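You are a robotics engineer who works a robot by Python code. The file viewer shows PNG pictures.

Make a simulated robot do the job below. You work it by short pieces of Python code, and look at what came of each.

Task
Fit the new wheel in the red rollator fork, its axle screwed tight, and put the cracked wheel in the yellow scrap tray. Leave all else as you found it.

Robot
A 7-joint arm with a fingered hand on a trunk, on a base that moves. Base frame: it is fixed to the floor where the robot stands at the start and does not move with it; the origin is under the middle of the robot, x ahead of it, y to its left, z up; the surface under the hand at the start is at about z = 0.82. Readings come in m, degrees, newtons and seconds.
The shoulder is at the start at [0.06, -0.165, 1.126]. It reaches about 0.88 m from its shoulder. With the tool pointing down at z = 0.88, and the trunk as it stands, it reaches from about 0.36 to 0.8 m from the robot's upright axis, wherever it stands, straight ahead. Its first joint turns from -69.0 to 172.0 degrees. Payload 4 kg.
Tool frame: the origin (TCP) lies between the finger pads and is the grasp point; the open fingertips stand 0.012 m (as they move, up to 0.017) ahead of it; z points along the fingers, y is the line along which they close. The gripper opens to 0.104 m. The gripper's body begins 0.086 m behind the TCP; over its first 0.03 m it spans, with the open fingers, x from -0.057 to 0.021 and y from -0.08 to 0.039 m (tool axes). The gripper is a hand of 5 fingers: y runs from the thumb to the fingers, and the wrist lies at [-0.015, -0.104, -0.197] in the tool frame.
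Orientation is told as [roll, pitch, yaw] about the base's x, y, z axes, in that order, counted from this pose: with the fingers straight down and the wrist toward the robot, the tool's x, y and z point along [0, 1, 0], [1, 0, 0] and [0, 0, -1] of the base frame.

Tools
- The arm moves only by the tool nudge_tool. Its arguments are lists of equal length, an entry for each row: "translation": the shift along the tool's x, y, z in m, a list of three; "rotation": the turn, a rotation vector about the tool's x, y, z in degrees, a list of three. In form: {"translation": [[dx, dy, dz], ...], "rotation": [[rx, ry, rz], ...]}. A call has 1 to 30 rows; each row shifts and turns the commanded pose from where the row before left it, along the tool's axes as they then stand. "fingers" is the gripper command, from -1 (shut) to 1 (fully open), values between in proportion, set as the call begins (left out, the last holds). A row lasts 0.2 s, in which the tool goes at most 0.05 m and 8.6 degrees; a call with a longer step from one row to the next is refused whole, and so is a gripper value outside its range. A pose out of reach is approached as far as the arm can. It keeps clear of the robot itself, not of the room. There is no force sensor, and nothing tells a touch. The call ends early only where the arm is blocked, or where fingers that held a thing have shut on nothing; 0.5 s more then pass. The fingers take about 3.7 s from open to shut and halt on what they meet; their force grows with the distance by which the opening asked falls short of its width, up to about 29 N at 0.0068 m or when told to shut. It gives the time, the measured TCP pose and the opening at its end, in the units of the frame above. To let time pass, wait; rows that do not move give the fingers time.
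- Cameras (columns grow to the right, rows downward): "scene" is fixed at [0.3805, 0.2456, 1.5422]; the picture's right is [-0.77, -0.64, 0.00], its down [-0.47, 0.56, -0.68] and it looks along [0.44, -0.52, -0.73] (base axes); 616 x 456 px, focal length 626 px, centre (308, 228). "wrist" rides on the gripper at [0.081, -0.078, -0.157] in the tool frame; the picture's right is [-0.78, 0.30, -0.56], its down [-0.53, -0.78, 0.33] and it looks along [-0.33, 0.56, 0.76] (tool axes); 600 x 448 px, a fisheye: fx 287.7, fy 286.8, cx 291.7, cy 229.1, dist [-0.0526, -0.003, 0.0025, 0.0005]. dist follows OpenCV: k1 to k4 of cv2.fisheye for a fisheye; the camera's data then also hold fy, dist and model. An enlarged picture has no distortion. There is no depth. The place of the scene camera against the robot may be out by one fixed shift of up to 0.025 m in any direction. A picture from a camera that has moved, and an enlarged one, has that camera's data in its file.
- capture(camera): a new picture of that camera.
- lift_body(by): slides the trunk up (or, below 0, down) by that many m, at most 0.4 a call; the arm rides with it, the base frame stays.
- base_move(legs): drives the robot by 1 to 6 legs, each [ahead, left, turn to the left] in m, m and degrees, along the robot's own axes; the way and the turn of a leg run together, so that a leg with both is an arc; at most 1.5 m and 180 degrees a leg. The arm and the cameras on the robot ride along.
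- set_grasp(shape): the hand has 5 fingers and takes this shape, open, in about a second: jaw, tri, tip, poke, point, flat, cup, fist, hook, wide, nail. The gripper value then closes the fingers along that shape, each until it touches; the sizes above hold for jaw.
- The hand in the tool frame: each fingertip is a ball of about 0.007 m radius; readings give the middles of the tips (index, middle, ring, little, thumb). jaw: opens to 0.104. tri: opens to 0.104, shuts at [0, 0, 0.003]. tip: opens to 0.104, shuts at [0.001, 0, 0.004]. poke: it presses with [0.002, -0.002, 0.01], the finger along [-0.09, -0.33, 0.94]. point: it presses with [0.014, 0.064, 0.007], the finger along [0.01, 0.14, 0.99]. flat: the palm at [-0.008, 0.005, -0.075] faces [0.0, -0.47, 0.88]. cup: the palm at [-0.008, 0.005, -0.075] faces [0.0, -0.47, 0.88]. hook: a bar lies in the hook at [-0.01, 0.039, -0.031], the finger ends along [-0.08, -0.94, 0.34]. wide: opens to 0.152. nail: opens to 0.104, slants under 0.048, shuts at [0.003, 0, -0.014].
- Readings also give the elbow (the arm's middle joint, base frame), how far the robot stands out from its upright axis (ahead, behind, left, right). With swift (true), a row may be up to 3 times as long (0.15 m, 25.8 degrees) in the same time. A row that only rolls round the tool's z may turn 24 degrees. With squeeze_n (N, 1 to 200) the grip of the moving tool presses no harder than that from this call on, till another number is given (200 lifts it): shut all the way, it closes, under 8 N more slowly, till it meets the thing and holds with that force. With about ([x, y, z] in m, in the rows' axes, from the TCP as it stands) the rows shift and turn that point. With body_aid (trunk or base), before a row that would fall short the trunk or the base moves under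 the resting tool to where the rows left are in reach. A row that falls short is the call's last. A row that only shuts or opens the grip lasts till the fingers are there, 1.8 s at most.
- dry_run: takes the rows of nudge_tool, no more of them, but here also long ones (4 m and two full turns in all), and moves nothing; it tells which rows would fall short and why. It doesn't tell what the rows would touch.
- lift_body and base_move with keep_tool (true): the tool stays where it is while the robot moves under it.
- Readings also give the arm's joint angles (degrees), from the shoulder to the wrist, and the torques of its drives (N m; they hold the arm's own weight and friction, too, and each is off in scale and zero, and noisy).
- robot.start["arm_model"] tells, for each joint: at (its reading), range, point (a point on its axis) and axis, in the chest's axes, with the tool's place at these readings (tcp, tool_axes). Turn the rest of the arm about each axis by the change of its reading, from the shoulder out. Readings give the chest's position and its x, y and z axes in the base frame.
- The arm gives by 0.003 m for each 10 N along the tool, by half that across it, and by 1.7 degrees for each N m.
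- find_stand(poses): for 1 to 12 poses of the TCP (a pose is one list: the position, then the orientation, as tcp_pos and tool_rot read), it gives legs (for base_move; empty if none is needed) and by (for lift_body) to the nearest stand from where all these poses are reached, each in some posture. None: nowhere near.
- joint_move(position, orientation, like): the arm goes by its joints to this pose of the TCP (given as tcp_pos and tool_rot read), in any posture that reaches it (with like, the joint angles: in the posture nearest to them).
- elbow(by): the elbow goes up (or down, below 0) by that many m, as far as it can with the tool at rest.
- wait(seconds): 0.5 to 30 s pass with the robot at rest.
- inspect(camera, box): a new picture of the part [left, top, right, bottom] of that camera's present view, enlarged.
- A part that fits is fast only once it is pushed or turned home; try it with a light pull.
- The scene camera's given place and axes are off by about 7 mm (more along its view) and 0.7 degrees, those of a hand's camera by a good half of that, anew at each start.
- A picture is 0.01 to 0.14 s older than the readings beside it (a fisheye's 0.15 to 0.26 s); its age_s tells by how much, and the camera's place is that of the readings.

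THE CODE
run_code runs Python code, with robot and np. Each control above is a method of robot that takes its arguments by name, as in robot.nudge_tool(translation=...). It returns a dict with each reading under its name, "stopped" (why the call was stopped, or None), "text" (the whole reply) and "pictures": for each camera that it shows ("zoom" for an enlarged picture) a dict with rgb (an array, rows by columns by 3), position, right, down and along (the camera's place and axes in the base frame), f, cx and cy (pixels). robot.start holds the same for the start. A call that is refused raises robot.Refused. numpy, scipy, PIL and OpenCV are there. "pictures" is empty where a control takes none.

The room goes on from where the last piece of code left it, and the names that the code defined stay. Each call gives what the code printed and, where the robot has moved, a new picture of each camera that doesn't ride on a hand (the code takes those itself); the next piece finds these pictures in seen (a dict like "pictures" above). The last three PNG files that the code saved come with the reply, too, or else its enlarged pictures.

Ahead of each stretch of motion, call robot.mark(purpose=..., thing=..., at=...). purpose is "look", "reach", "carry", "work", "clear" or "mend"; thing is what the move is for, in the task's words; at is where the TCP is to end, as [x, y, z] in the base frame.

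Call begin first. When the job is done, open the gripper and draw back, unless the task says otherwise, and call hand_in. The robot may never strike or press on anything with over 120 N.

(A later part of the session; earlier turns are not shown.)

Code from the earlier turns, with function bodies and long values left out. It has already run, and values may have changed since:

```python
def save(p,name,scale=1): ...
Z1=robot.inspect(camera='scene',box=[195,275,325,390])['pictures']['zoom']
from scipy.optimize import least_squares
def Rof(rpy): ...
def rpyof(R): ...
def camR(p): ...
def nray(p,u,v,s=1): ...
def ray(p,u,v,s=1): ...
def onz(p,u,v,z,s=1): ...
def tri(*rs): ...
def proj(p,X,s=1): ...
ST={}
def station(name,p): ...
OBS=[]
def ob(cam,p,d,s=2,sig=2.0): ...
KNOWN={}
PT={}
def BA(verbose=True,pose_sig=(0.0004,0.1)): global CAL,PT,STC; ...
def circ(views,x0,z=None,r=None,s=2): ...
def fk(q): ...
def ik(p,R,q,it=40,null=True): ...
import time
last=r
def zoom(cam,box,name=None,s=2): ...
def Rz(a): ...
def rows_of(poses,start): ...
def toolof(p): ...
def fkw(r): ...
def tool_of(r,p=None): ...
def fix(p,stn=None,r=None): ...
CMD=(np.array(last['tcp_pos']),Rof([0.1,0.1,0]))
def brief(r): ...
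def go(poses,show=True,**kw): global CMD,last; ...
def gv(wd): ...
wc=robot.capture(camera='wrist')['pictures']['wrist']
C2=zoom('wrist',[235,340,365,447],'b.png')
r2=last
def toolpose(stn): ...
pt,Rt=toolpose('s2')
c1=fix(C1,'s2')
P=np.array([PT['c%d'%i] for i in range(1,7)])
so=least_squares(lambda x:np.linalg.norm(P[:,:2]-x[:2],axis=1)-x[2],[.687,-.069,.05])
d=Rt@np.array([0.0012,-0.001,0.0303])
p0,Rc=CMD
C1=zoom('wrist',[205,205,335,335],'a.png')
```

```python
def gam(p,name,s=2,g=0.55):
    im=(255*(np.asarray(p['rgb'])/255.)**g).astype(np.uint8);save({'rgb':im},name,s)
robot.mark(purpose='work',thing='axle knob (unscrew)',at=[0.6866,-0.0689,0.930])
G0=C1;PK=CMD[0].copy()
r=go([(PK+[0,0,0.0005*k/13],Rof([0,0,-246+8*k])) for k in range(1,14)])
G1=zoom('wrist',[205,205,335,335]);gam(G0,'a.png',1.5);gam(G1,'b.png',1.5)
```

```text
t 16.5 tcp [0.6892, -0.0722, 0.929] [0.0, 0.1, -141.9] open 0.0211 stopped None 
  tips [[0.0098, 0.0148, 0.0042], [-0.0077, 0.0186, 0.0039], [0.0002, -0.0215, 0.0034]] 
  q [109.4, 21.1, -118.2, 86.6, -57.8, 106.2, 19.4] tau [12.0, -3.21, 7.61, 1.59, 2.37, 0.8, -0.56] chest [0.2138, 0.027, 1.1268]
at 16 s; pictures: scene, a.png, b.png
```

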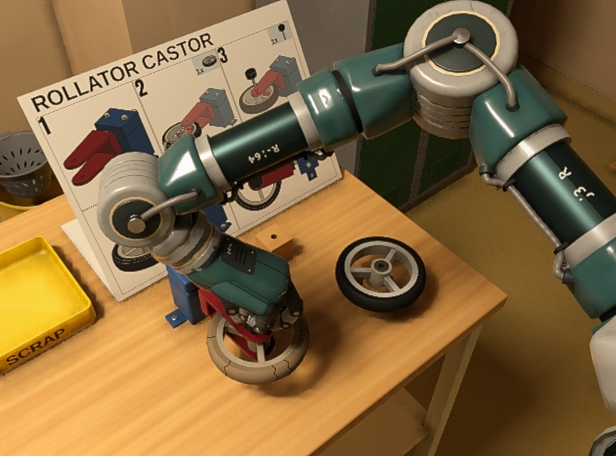

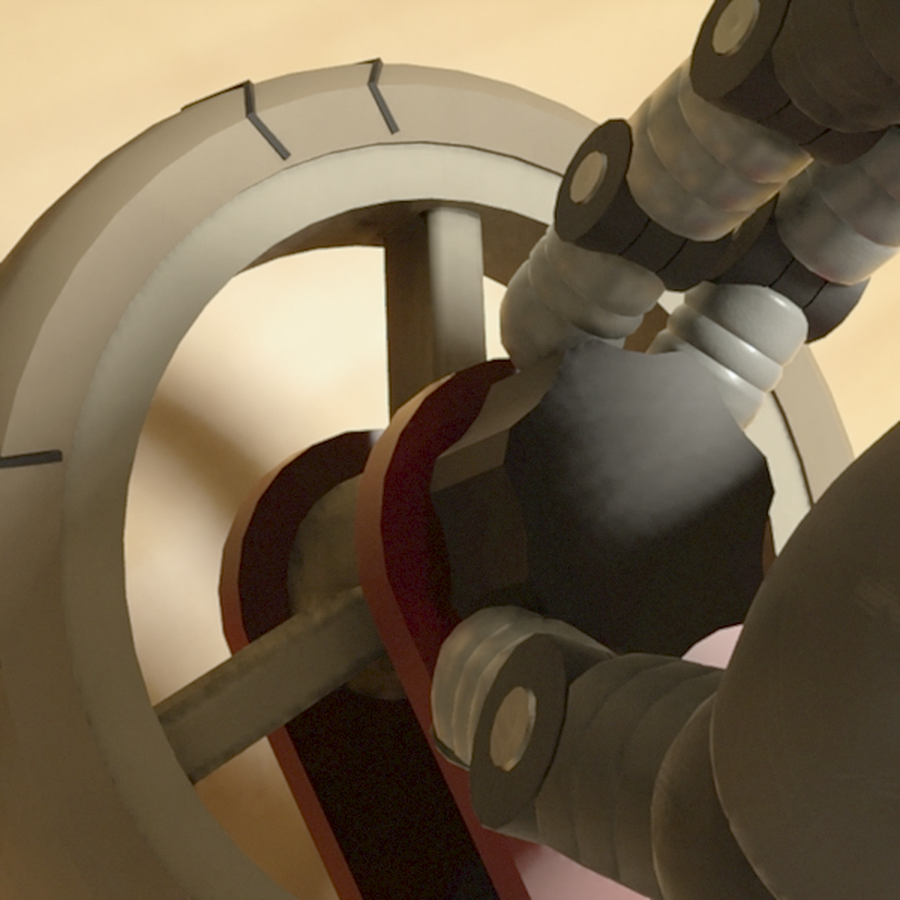

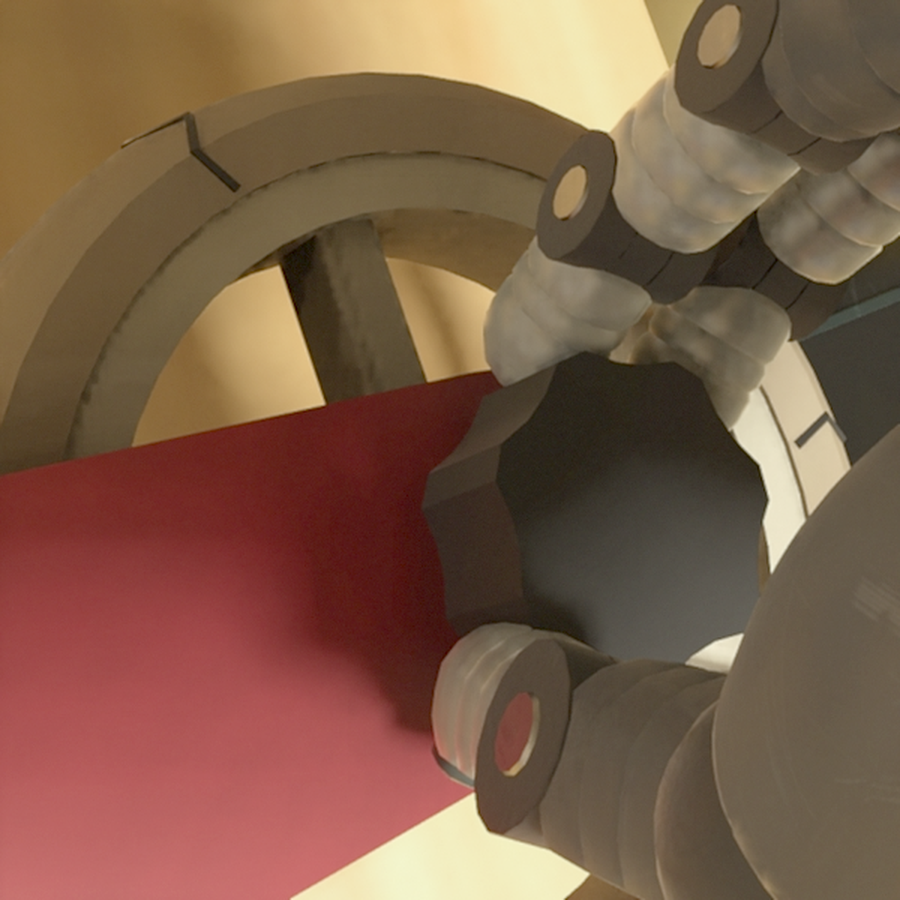

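```python
print(last['text']);print(fkw(last))
C3=zoom('scene',[200,280,315,390]);gam(C3,'c.png',2,0.7)
G2=zoom('wrist',[140,190,340,390]);gam(G2,'b.png',2,0.7)
```

```text
t: 16.5
tcp_pos: [0.6892, -0.0722, 0.929]
tool_rot: [0.0, 0.1, -141.9]
opening: 0.0211
shape: tri
fingertips: [[0.0098, 0.0148, 0.0042], [-0.0077, 0.0186, 0.0039], [-0.0247, -0.0037, -0.0655], [-0.0364, -0.0067, -0.0697], [0.0002, -0.0215, 0.0034]]
joint angles: [109.4, 21.1, -118.2, 86.6, -57.8, 106.2, 19.4]
joint torques: [12.0, -3.21, 7.61, 1.59, 2.37, 0.8, -0.56]
elbow: [0.5784, -0.2404, 1.2246]
joints allow a turn about the tool's z of: [150.0, -190.0]
trunk travel left (down, up): [-0.621, 0.289]
robot x, y, heading: [0.2062, 0.029, 0.2]
stands out: [0.614, 0.24, 0.24, 0.352]
chest position: [0.2138, 0.027, 1.1268]
chest axes: [[1.0, 0.0011, -0.0046], [-0.0011, 1.0, 0.0025], [0.0046, -0.0025, 1.0]]
(array([ 0.6865, -0.0696,  0.9305]), array([   0.2301,    0.0708, -141.9247]))
at 16 s; pictures: c.png, b.png
```

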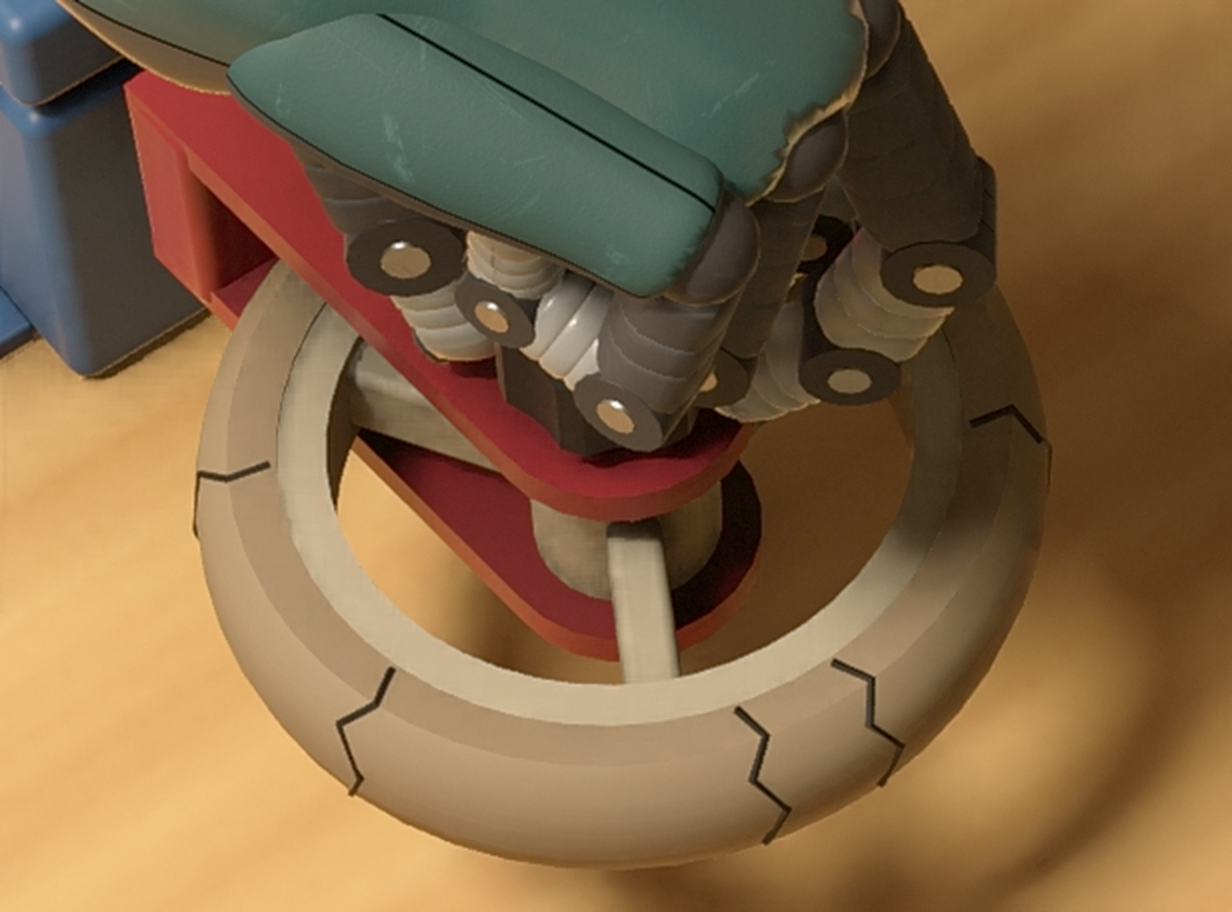

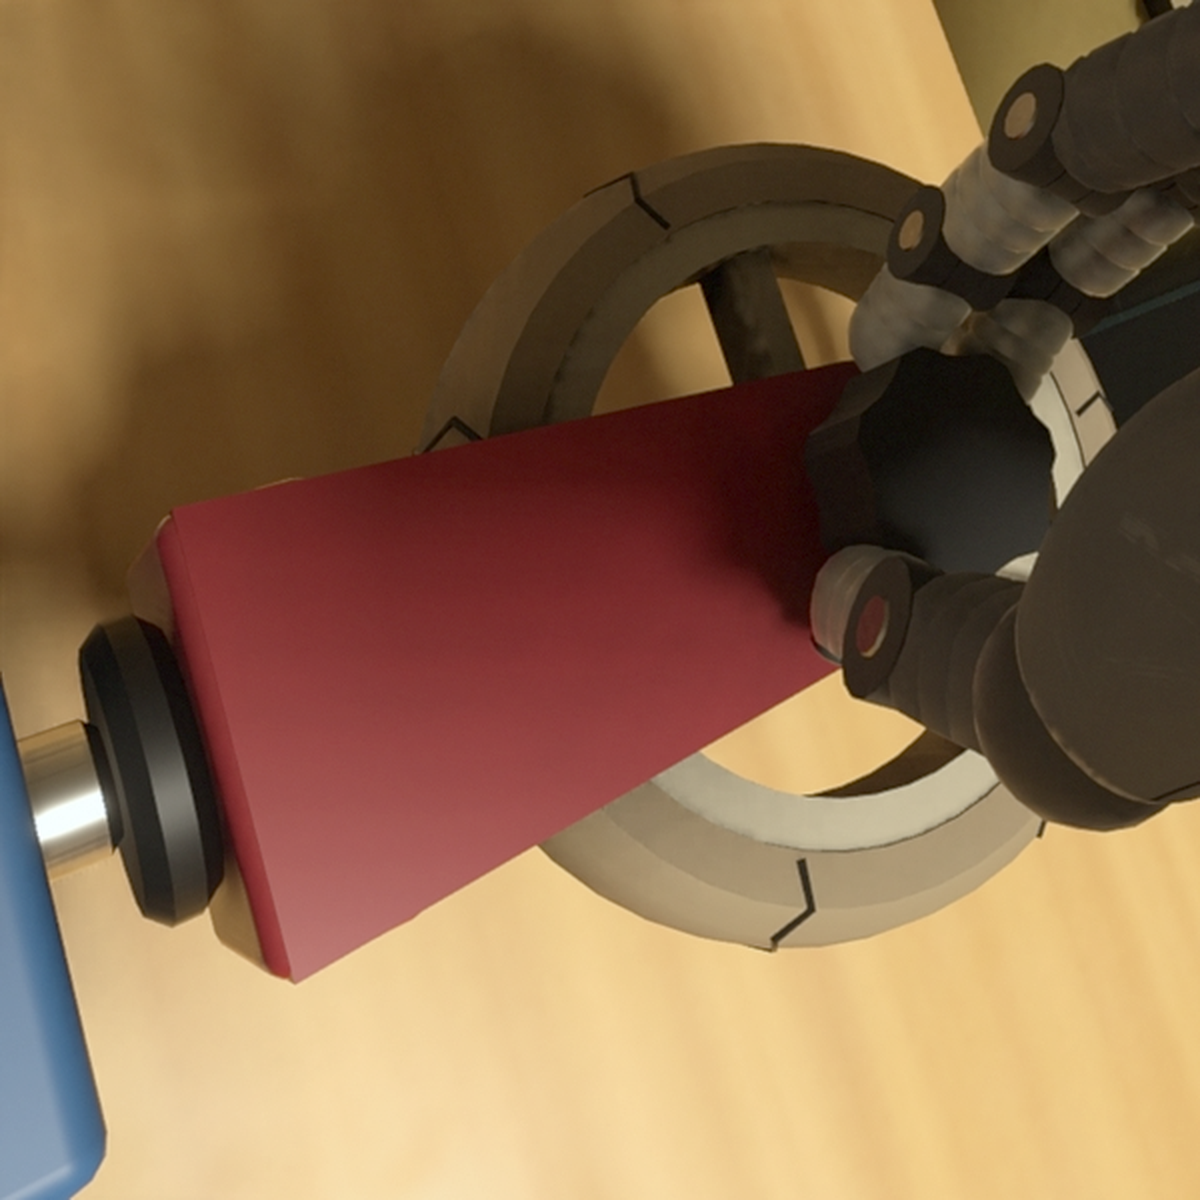

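```python
r3=last;ST['s3']=tool_of(r3,G2)
ob('s3',G2,dict(redR=(173,511),redL=(296,984),c6=(667,227),c5=(1078,411),c1=(802,860)))
robot.mark(purpose='work',thing='axle knob (unscrew)',at=[0.6866,-0.0689,0.931])
p0=CMD[0];p1=np.array([0.6868,-0.0695,p0[2]+0.001])
r=go([(np.r_[(p0+(p1-p0)*min(1,k/4))[:2],p0[2]+0.001*k/22],Rof([0,0,-142+180*k/22])) for k in range(1,23)])
G1=zoom('wrist',[205,205,335,335]);gam(G1,'b.png',1.5)
C3=zoom('scene',[195,275,325,390]);gam(C3,'c.png',2,0.7)
G3=zoom('wrist',[160,190,340,370]);gam(G3,'a.png',2,0.7)
```

```text
t 21.3 tcp [0.6861, -0.0672, 0.9296] [-0.2, 0.0, 38.1] open 0.0213 stopped None 
  tips [[0.0093, 0.0168, 0.0039], [-0.008, 0.0211, 0.0039], [-0.0015, -0.0198, 0.0023]] 
  q [120.1, 55.5, -125.3, 125.0, -104.8, 40.8, -141.9] tau [8.84, -2.22, 6.04, -3.53, -0.9, 0.56, -0.55] chest [0.2099, 0.0287, 1.1265]
at 21 s; pictures: scene, b.png, c.png, a.png
```

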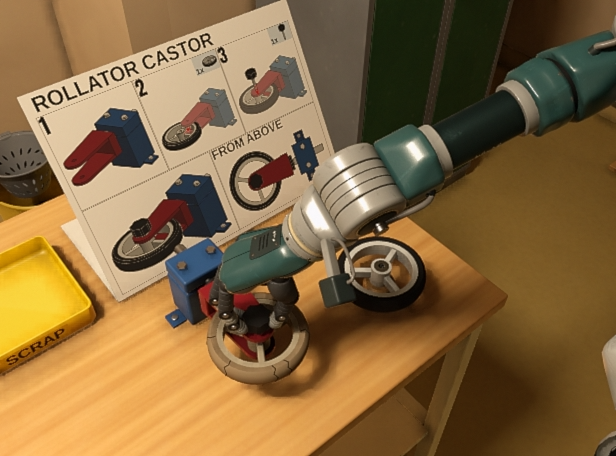

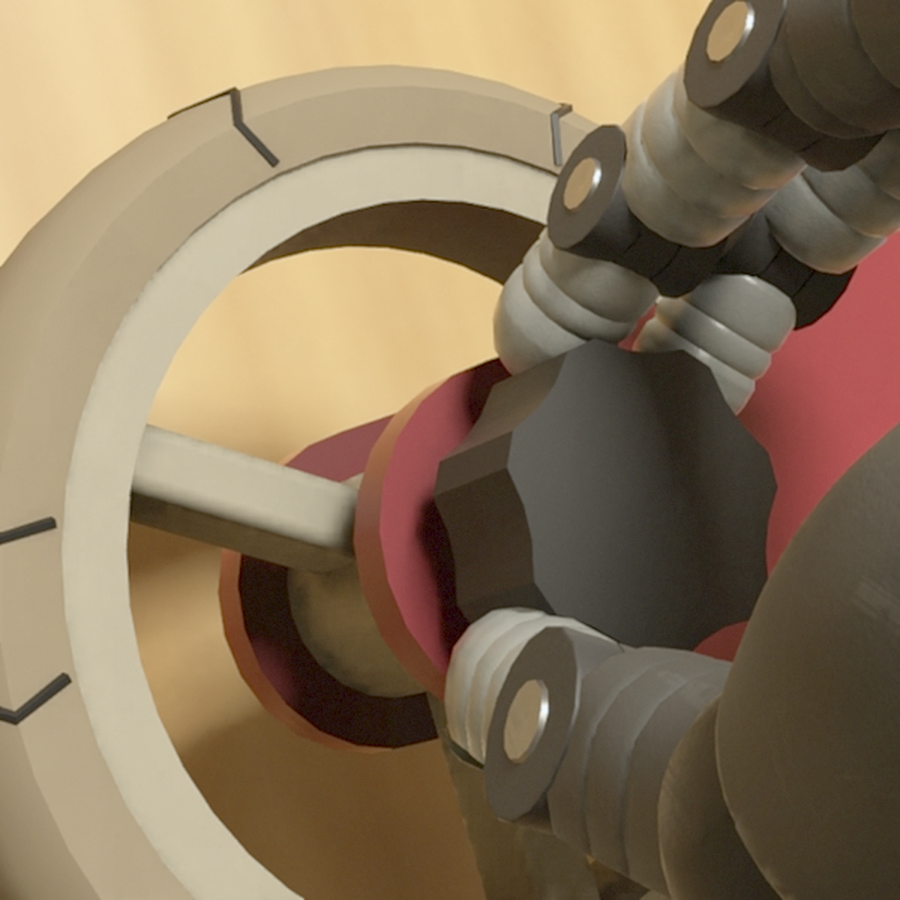

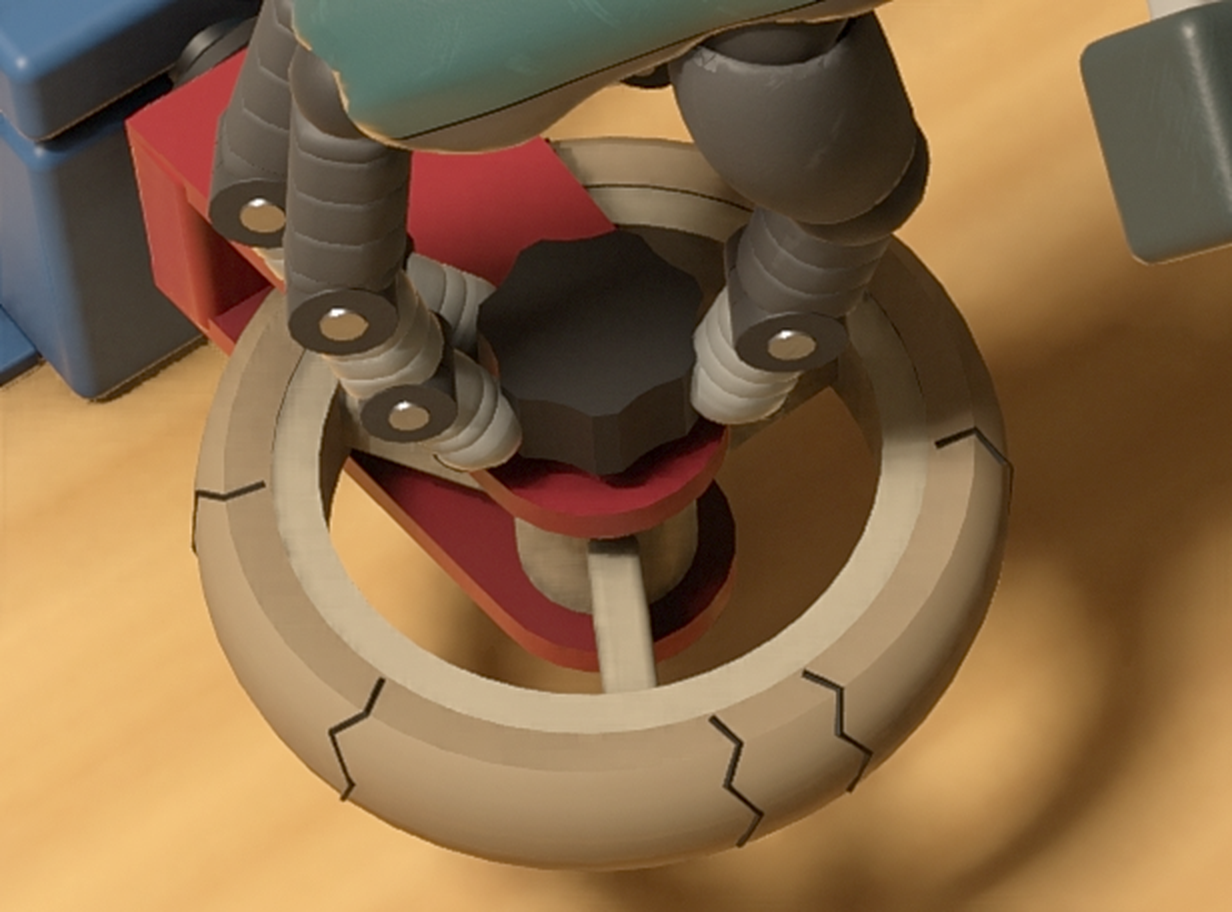

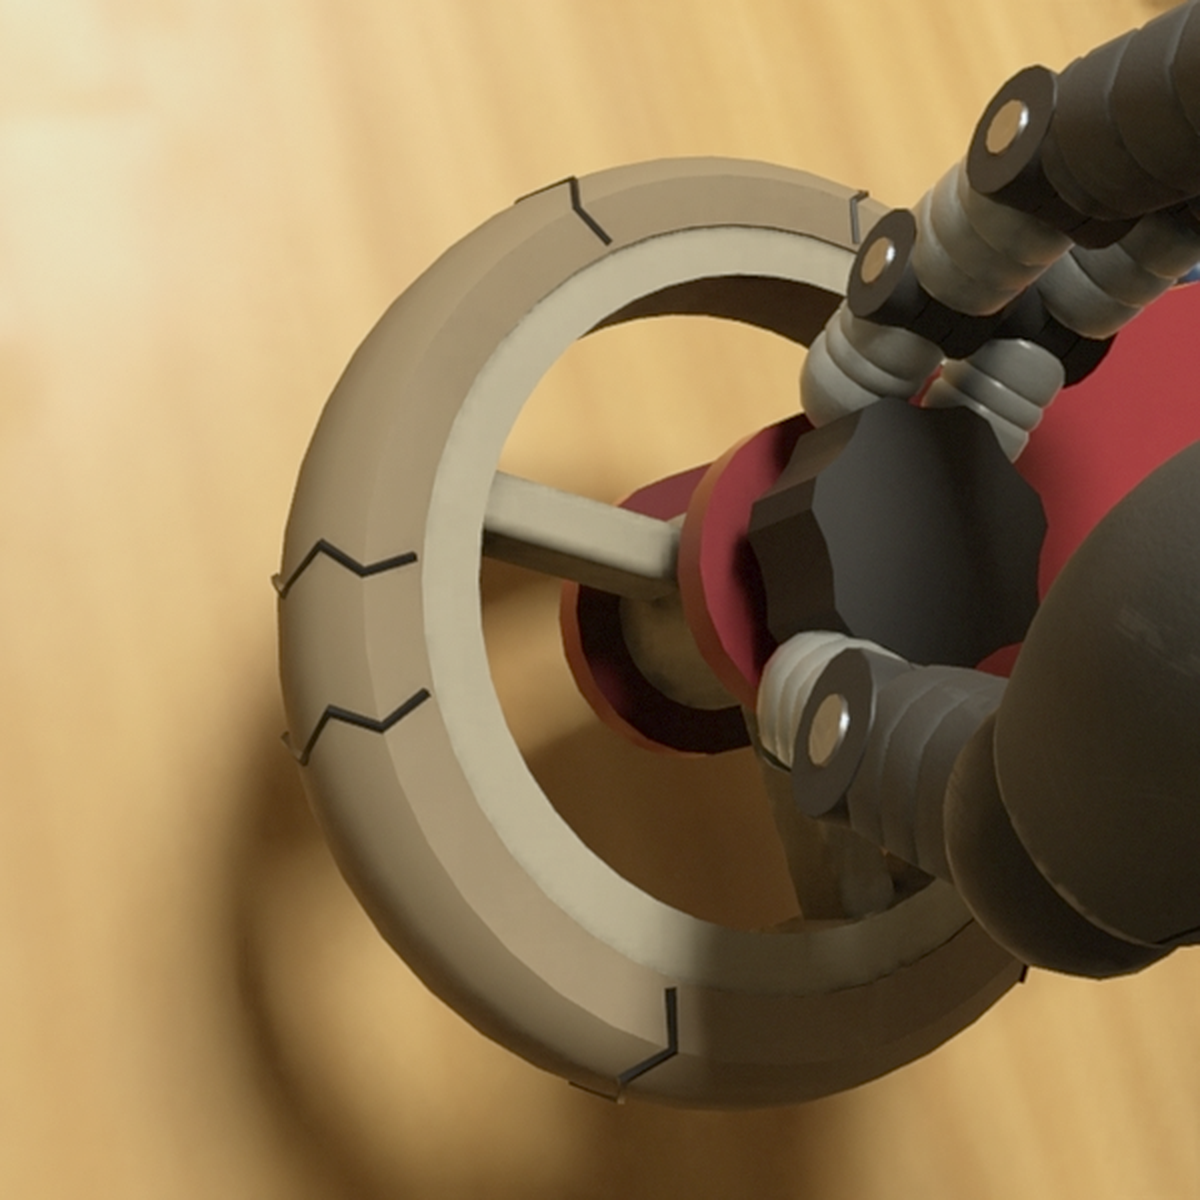

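```python
r4=last;ST['s4']=tool_of(r4,G3)
ob('s4',G3,dict(c1=(856,242),c2=(609,242),c3=(415,557),c4=(428,693),c5=(671,989)))
BA(['knob0','bkhole','nbore','redL','bk2b','c1'],pose_sig=(0.0008,0.12))
P=np.array([PT['c%d'%i] for i in range(1,7)]);so=least_squares(lambda x:np.linalg.norm(P[:,:2]-x[:2],axis=1)-x[2],[.687,-.069,.05]);AXY=so.x[:2];print(so.x)
for s in ('s2','s3','s4'): print(s,toolpose(s)[0],rpyof(toolpose(s)[1]))
def knobfit(p,pts,s=2):
    p=fix(p);Q=np.array([onz(p,u+.5,v+.5,PT['knob0'][2],s)[:2] for u,v in pts])
    f=lambda x:np.array([np.linalg.norm(onz(p,u+.5,v+.5,x[0],s)[:2]-AXY)-x[1] for u,v in pts])
    so=least_squares(f,[.935,.017]);Q=np.array([onz(p,u+.5,v+.5,so.x[0],s)[:2]-AXY for u,v in pts])
    return so.x,np.abs(so.fun).max().round(4),np.degrees(np.arctan2(Q[:,1],Q[:,0])).round(1)
print(knobfit(Z1,[(538,414),(563,418),(638,410),(664,399),(707,344),(683,266),(604,234),(576,235),(506,266),(479,343)]))
print(knobfit(C3,[(592,415),(622,415),(690,378),(612,230),(640,237),(545,241),(521,252),(499,386),(520,400)]))
K1=zoom('scene',[205,285,311,363]);gam(K1,'a.png',2,0.6)
```

```text
scene [-0.0117 -0.0187 -0.0085] [-1.0995  0.0821  0.5005] hand [-0.0007  0.0021  0.0012] [0.2281 0.3074 0.1684] sd [0.0007 0.0007 0.0007] rms 9.164304701586639
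bad [('s3', 'redR', np.float64(4.0)), ('s3', 'c6', np.float64(9.7)), ('s3', 'c5', np.float64(105.0)), ('s3', 'c1', np.float64(7.3))]
s0 [ 0.0005  0.0001 -0.    ] [-0.0406 -0.032   0.1202]
s1 [-0.0003  0.0009  0.0004] [0.0137 0.039  0.1531]
s2 [ 0.0021 -0.0001 -0.0004] [-0.0051  0.0158  0.0715]
s3 [-0.0008 -0.0018 -0.0001] [-0.0107 -0.0249 -0.5897]
s4 [-0.0008  0.0005  0.0001] [ 0.0258 -0.0135 -0.1242]
knob0 [ 0.6877 -0.0684  0.9337] [0.0006 0.0005 0.0011]
bkhole [ 0.8024 -0.2203  0.8667] [0.0011 0.0011 0.0013]
nbore [ 0.643  -0.2626  0.8871] [0.001  0.0011 0.0013]
redL [ 0.7801 -0.0586  0.9148] [0.0007 0.0006 0.0009]
bk2b [ 0.7863 -0.1975  0.8231] [0.0012 0.001  0.0016]
c1 [ 0.7208 -0.0302  0.904 ] [0.0006 0.0005 0.0008]
[ 0.6878 -0.0687  0.0509]
s2 [ 0.6885 -0.0679  0.9595] [ -0.0528  -0.0292 114.2075]
s3 [ 0.6884 -0.074   0.9289] [   0.0424    0.081  -142.5154]
s4 [ 0.6853 -0.0667  0.9297] [-0.1613 -0.0152 37.9937]
(array([0.934 , 0.0169]), np.float64(0.0003), array([ 106.2,  118.7,  156.8,  171. , -150.1,  -99. ,  -52.1,  -37.9,    2. ,   51.6]))
(array([0.9348, 0.017 ]), np.float64(0.0007), array([ 133.3,  148.1, -172.9,  -56.2,  -71.1,  -21.5,   -7.9,   81.6,   95.1]))
at 21 s; pictures: a.png
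```

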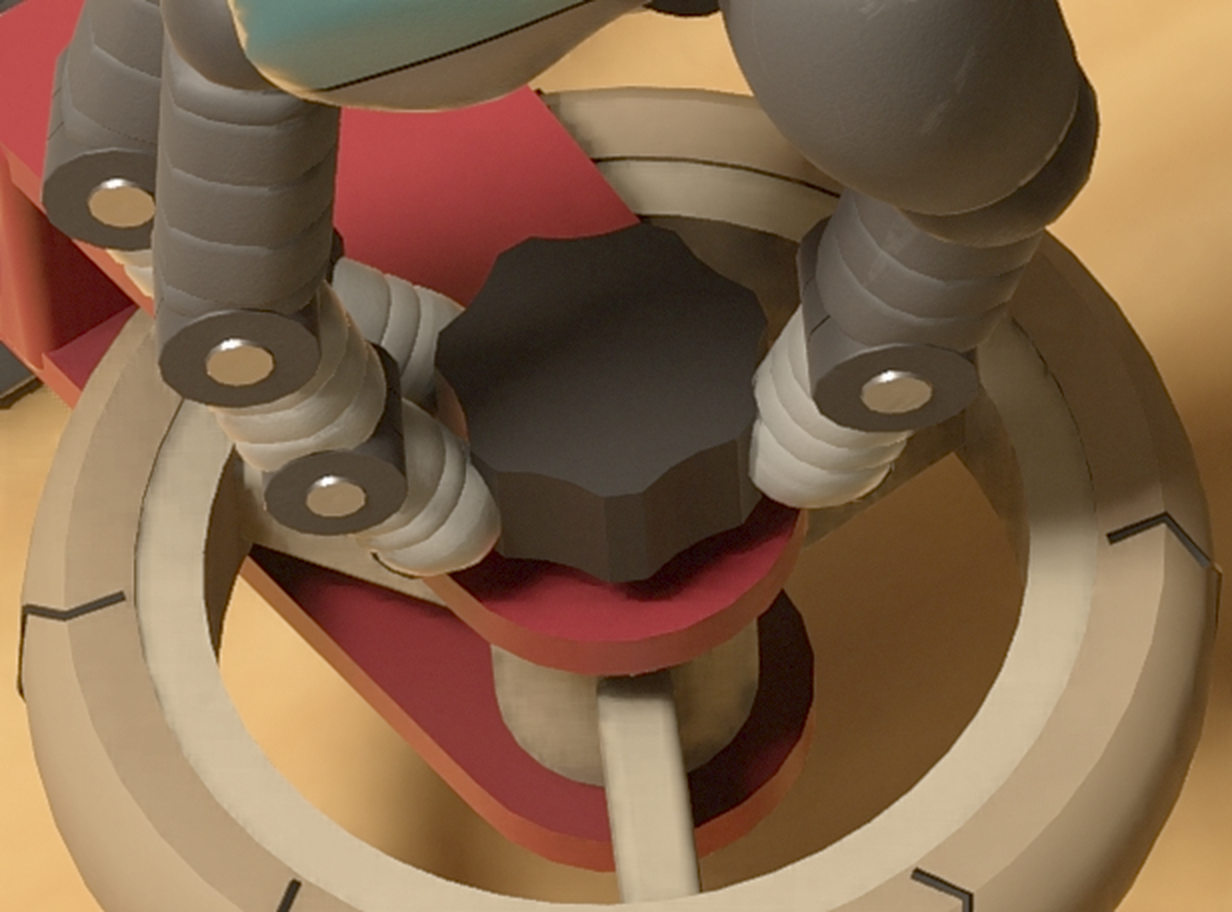

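```python
OBS[:]=[o for o in OBS if not(o[0]=='s3' and o[1]=='c5')]
BA(['knob0','bkhole','nbore','redL','bk2b','c1'],pose_sig=(0.0008,0.12))
P=np.array([PT['c%d'%i] for i in range(1,7)]);so=least_squares(lambda x:np.linalg.norm(P[:,:2]-x[:2],axis=1)-x[2],[.687,-.069,.05]);AXY=so.x[:2];print(so.x)
for s in ('s2','s3','s4'): print(s,toolpose(s)[0],rpyof(toolpose(s)[1]))
def roll(y0,y1,step=20):
    n=int(np.ceil(abs(y1-y0)/step));return [(CMD[0].copy(),Rof([0,0,y0+(y1-y0)*k/n])) for k in range(1,n+1)]
robot.mark(purpose='work',thing='axle knob (regrip and unscrew)',at=[0.687,-0.069,0.932])
r=go([CMD],fingers=gv(0.052))
pk=np.array([0.6872,-0.0697,0.9305])
r=go([(pk,Rof([0,0,34]))]+[(pk,q) for _,q in roll(34,-270.6)])
G1=zoom('wrist',[205,205,335,335]);gam(G1,'b.png',1.5)
```

```text
scene [-0.0126 -0.0182 -0.0084] [-1.1405  0.0293  0.4977] hand [-0.0006  0.0017  0.0011] [0.1709 0.2563 0.1326] sd [0.0007 0.0007 0.0007] rms 0.7354295208901006
bad []
s0 [ 0.0003 -0.0001 -0.0002] [-0.0322 -0.0286  0.0891]
s1 [-0.0002  0.0006  0.0003] [0.0268 0.0369 0.1218]
s2 [ 0.0021 -0.0005 -0.0007] [-0.006   0.004   0.1151]
s3 [-0.0008 -0.0002  0.0004] [-0.0131  0.0031 -2.2148]
s4 [-0.0008  0.0002  0.0001] [ 0.0176 -0.0074 -0.1101]
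knob0 [ 0.6877 -0.0688  0.9335] [0.0006 0.0005 0.0011]
bkhole [ 0.8027 -0.221   0.8666] [0.0011 0.001  0.0013]
nbore [ 0.6431 -0.2633  0.8869] [0.001  0.001  0.0013]
redL [ 0.7805 -0.0591  0.9146] [0.0007 0.0006 0.0009]
bk2b [ 0.7866 -0.1982  0.8229] [0.0012 0.001  0.0016]
c1 [ 0.721  -0.0305  0.9037] [0.0006 0.0005 0.0008]
[ 0.6879 -0.0691  0.0509]
s2 [ 0.6885 -0.0683  0.9592] [ -0.0632  -0.0235 114.2511]
s3 [ 0.6884 -0.0724  0.9294] [   0.0274    0.0575 -144.1406]
s4 [ 0.6853 -0.067   0.9297] [-0.164  -0.0054 38.0078]
t 23.0 tcp [0.6869, -0.0693, 0.9296] [-0.1, 0.0, 38.0] open 0.0523 stopped None 
  tips [[0.0088, 0.0331, 0.0041], [-0.0086, 0.0336, 0.0038], [0.0003, -0.0353, 0.0038]] 
  q [120.2, 55.5, -125.4, 124.8, -104.6, 40.9, -142.0] tau [9.52, -4.51, 8.11, -1.13, -0.39, -0.44, -0.32] chest [0.2107, 0.0267, 1.1256]
t 26.9 tcp [0.6858, -0.0679, 0.9316] [0.2, -0.4, 89.3] open 0.0523 stopped None 
  tips [[0.0088, 0.0331, 0.0041], [-0.0086, 0.0336, 0.0038], [0.0003, -0.0353, 0.0038]] 
  q [118.0, 50.1, -126.8, 105.8, -43.3, 47.2, 121.1] tau [10.45, -4.54, 8.78, -1.91, 0.43, -0.26, -0.33] chest [0.2108, 0.0278, 1.1281]
at 27 s; pictures: scene, b.png
```

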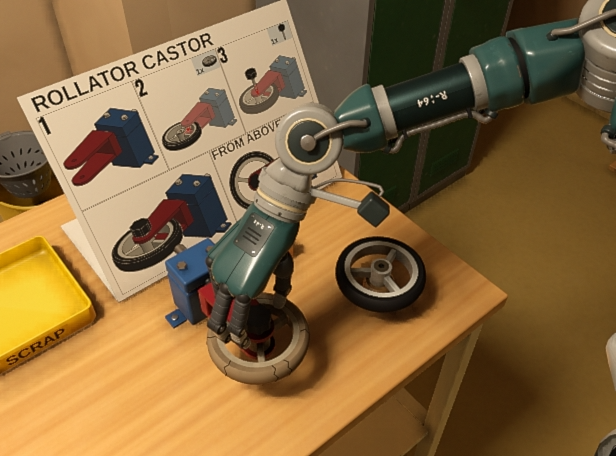

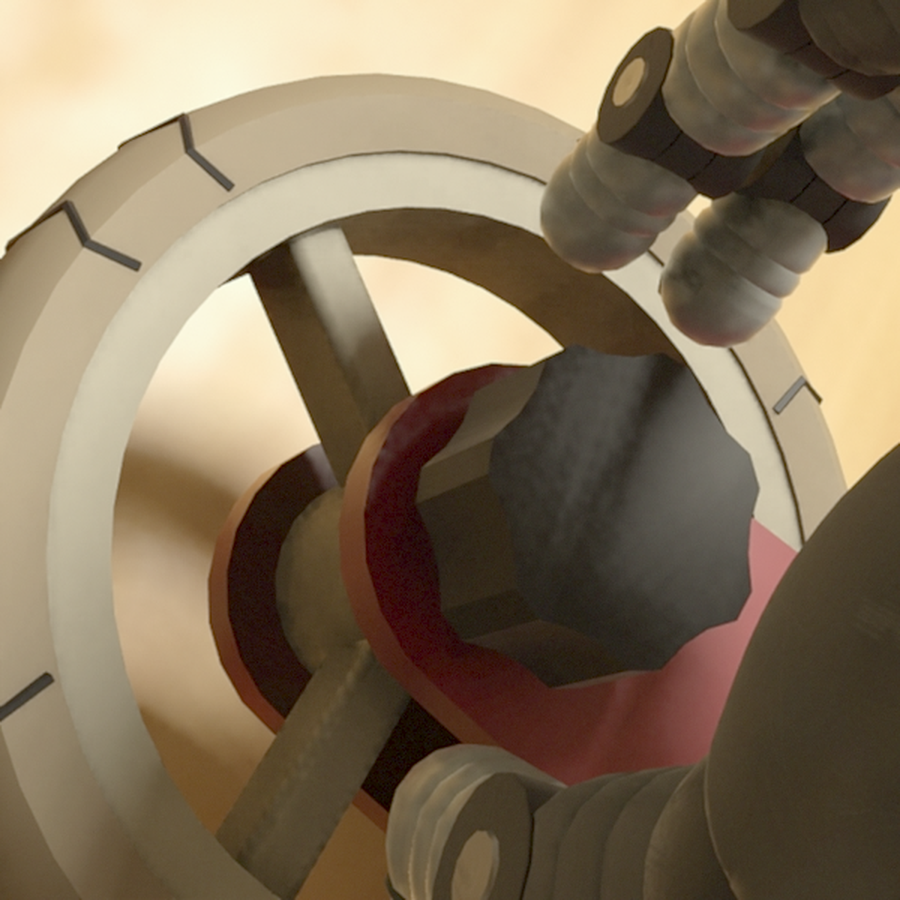

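```python
OBS[:]=[o for o in OBS if o[0]!='s3'];ST.pop('s3')
robot.mark(purpose='work',thing='axle knob (unscrew)',at=[0.687,-0.069,0.935])
r=go([CMD],fingers=-1,squeeze_n=16)
pk=CMD[0].copy()
r=go(roll(-270.6,30,18)+[(pk+[0,0,0.002],Rof([0,0,36])),(pk+[0,0,0.004],Rof([0,0,38]))])
time.sleep(0.3)
K2=zoom('scene',[205,285,311,363]);gam(K2,'a.png',2,0.6)
G1=zoom('wrist',[205,205,335,335]);gam(G1,'b.png',1.5);print(G1['age_s'])
```

```text
t 28.6 tcp [0.6864, -0.069, 0.9304] [0.1, -0.4, 89.5] open 0.0255 stopped None 
  tips [[0.0094, 0.0177, 0.0039], [-0.0091, 0.0186, 0.0037], [0.0004, -0.0223, 0.0029]] 
  q [117.9, 50.1, -126.7, 105.9, -43.2, 47.3, 120.8] tau [10.79, -2.71, 8.09, -2.5, 0.08, -0.14, -0.35] chest [0.2117, 0.0287, 1.1276]
t 32.7 tcp [0.6869, -0.0675, 0.9316] [0.2, 0.0, 38.0] open 0.0251 stopped None 
  tips [[0.0094, 0.0177, 0.0039], [-0.0092, 0.021, 0.0049], [-0.0008, -0.0209, 0.0015]] 
  q [120.7, 55.8, -125.2, 125.0, -103.6, 41.0, -142.4] tau [10.71, -1.82, 8.58, -1.82, -0.55, 0.33, -0.44] chest [0.213, 0.0286, 1.1256]
0.176
at 33 s; pictures: scene, a.png, b.png
```

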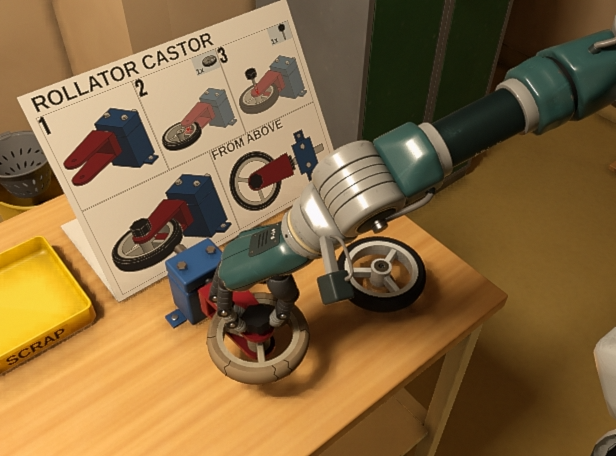

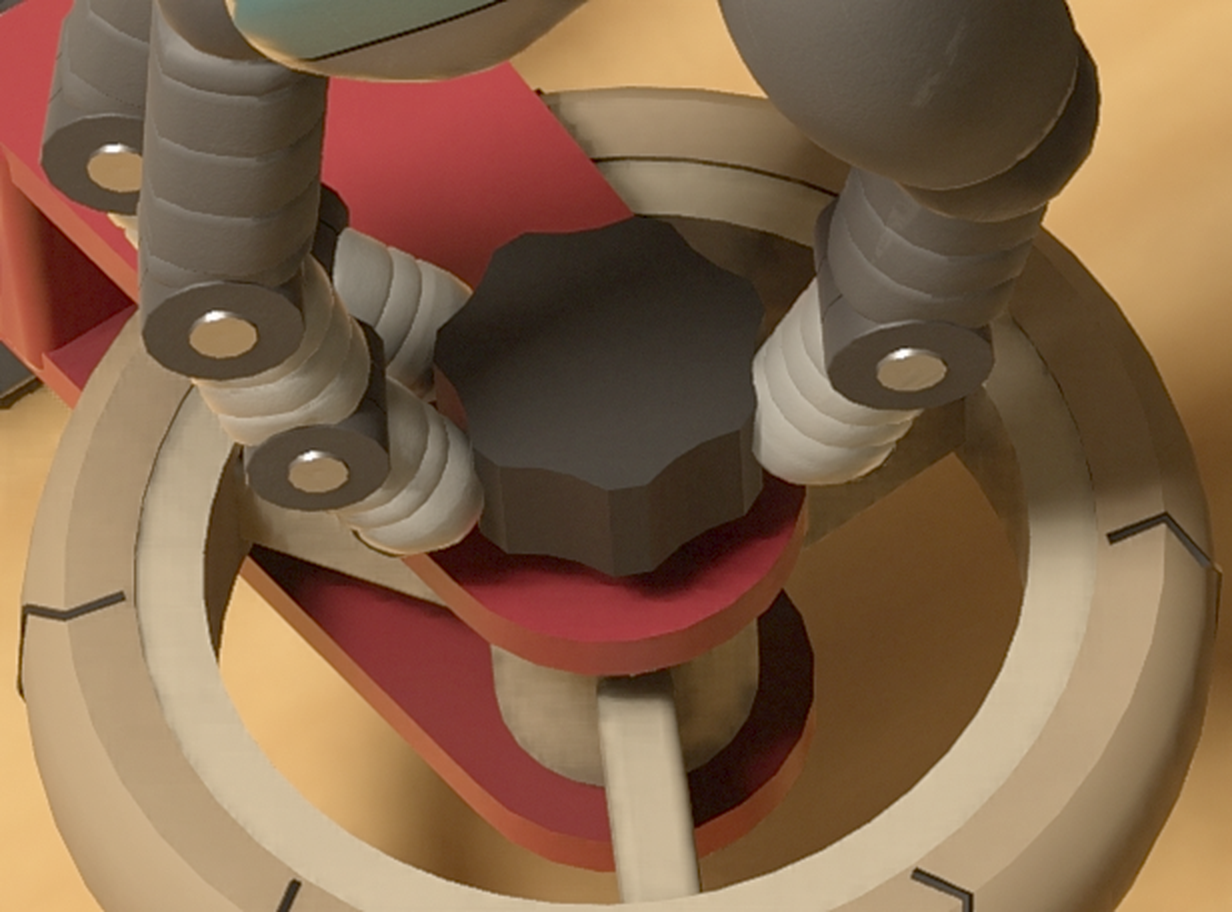

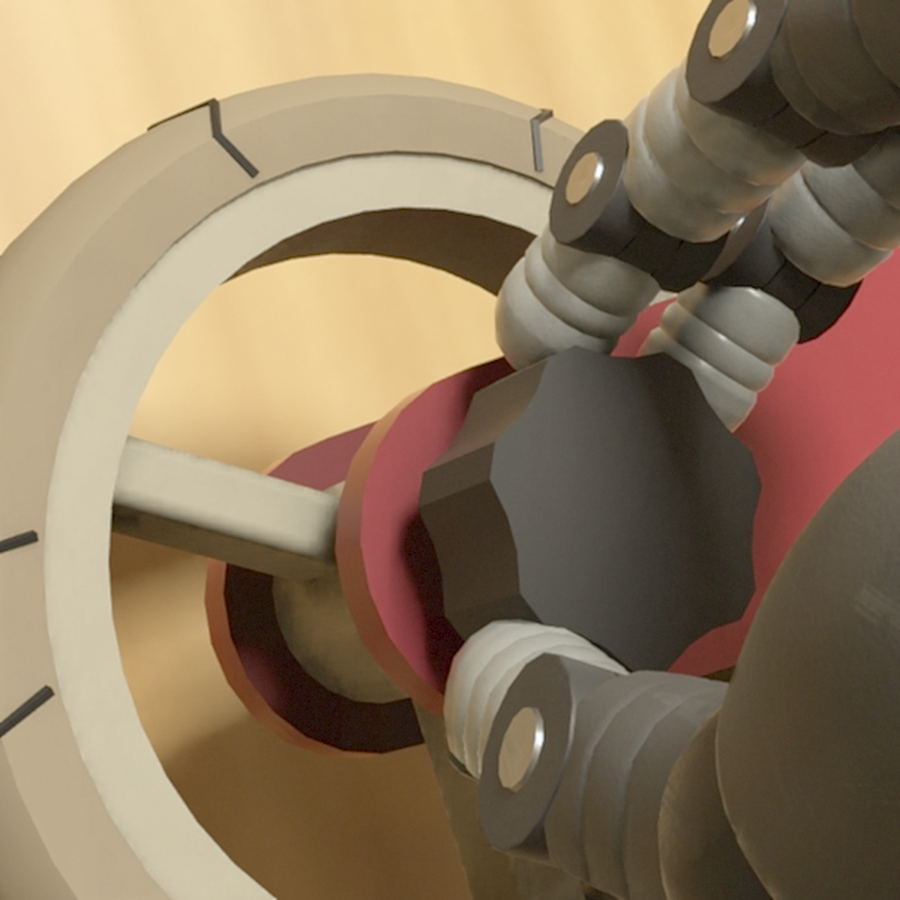

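```python
def unscrew(z):
    robot.mark(purpose='work',thing='axle knob (regrip and unscrew)',at=[0.687,-0.069,z+0.004])
    go([CMD],show=False,fingers=gv(0.052))
    pk=np.array([0.6875,-0.0697,z])
    r=go([(pk,Rof([0,0,34]))]+[(pk,q) for _,q in roll(34,-270.6)],show=False)
    if r['stopped']: return
    r=go([CMD],fingers=-1,squeeze_n=16)
    if r['stopped'] or not 0.02<r['opening']<0.034: return
    go(roll(-270.6,30,18)+[(pk+[0,0,0.0025],Rof([0,0,36])),(pk+[0,0,0.0045],Rof([0,0,38]))])
    time.sleep(0.3)
unscrew(0.930)
K3=zoom('scene',[205,285,311,363]);gam(K3,'a.png',2,0.6)
G1=zoom('wrist',[205,205,335,335]);gam(G1,'b.png',1.5)
```

```text
t 40.3 tcp [0.6865, -0.0684, 0.9295] [0.0, -0.4, 89.4] open 0.0253 stopped None 
  tips [[0.0083, 0.018, 0.0045], [-0.0084, 0.0198, 0.0042], [-0.0003, -0.0224, 0.0031]] 
  q [118.1, 50.2, -126.8, 106.0, -43.5, 47.1, 121.0] tau [10.58, -3.67, 8.53, -1.56, 0.33, -0.3, -0.32] chest [0.2113, 0.0274, 1.1267]
t 44.6 tcp [0.686, -0.0676, 0.9322] [-0.4, 0.2, 38.0] open 0.0242 stopped None 
  tips [[0.0083, 0.018, 0.0045], [-0.0084, 0.0198, 0.0042], [0.0005, -0.0204, 0.0027]] 
  q [121.0, 55.3, -125.9, 124.9, -104.3, 41.0, -142.0] tau [11.15, -2.97, 9.55, -1.3, -0.6, 0.09, -0.38] chest [0.2123, 0.0284, 1.1264]
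at 45 s; pictures: scene, a.png, b.png
```

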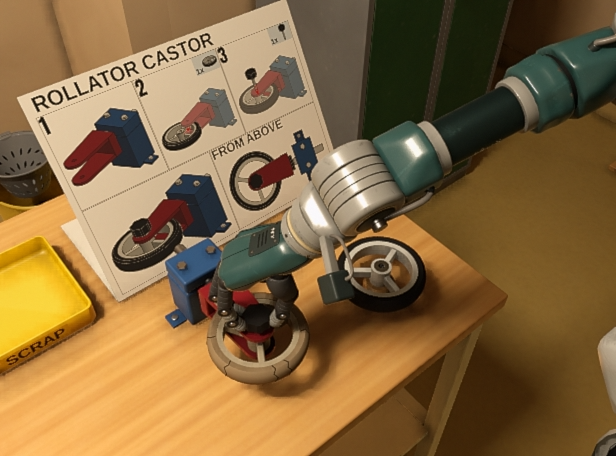

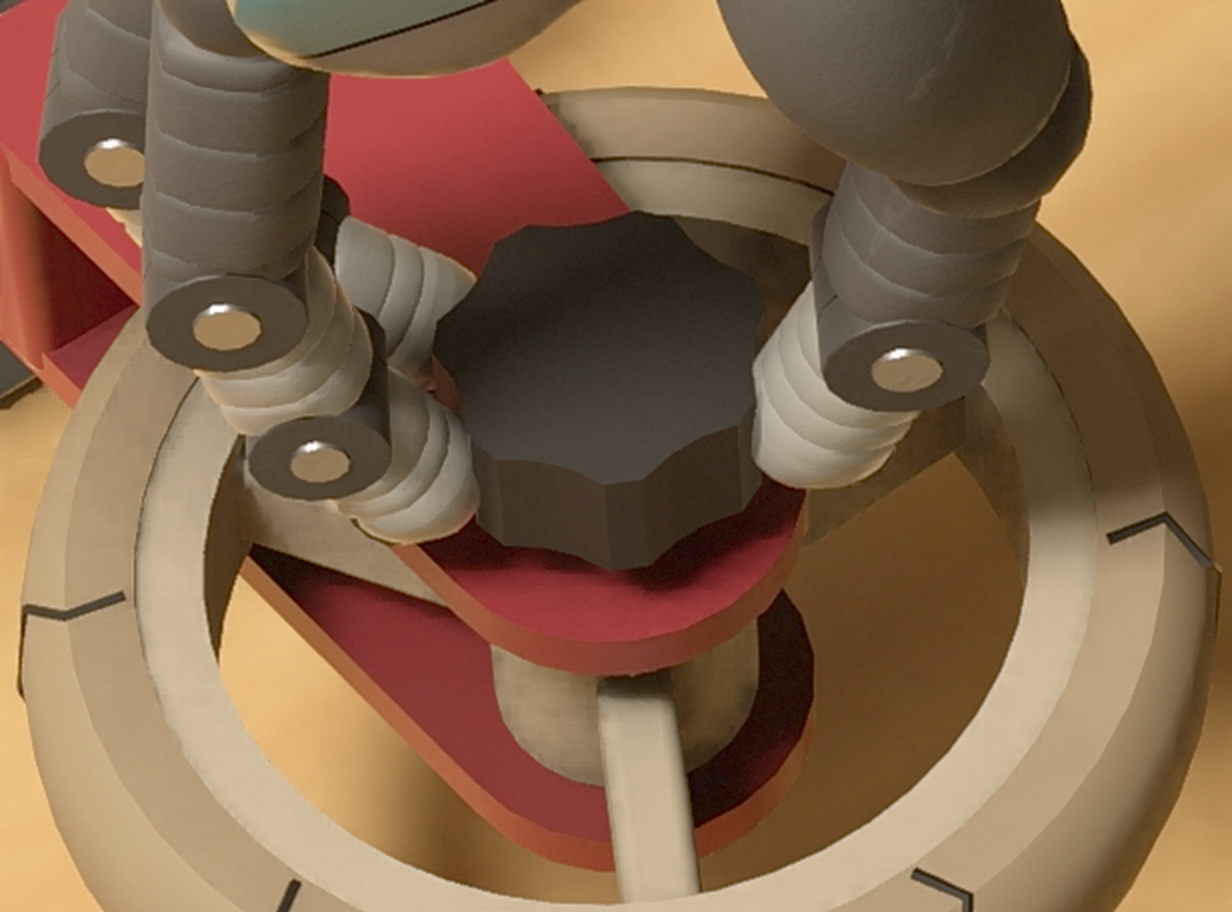

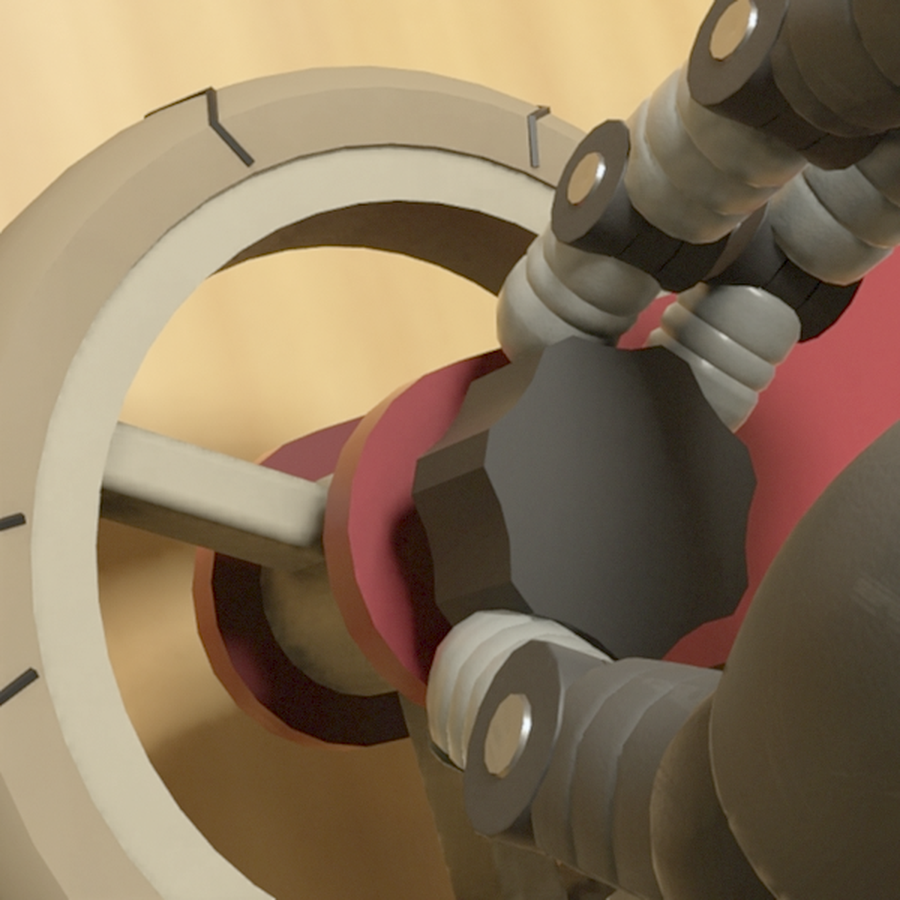

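```python
unscrew(0.931)
K4=zoom('scene',[205,285,311,363]);gam(K4,'a.png',2,0.6)
G1=zoom('wrist',[205,205,335,335]);gam(G1,'b.png',1.5)
```

```text
t 52.2 tcp [0.6862, -0.0694, 0.9314] [0.0, 0.0, 89.4] open 0.0289 stopped None 
  tips [[0.0094, 0.0183, 0.0028], [-0.0089, 0.0199, 0.0042], [0.0002, -0.0226, 0.0023]] 
  q [117.9, 50.2, -126.3, 106.0, -44.0, 47.6, 121.7] tau [10.74, -3.48, 8.65, -1.78, 0.33, -0.39, -0.33] chest [0.2119, 0.0281, 1.1269]
t 56.4 tcp [0.687, -0.0693, 0.9336] [-0.2, 0.1, 37.7] open 0.0271 stopped None 
  tips [[0.0098, 0.0188, 0.0041], [-0.0089, 0.0199, 0.0042], [0.0009, -0.0205, 0.001]] 
  q [120.6, 55.6, -125.0, 124.8, -104.0, 41.4, -142.0] tau [11.49, -2.42, 10.17, -3.55, -1.0, -0.3, -0.38] chest [0.2125, 0.0286, 1.1258]
at 56 s; pictures: scene, a.png, b.png
```

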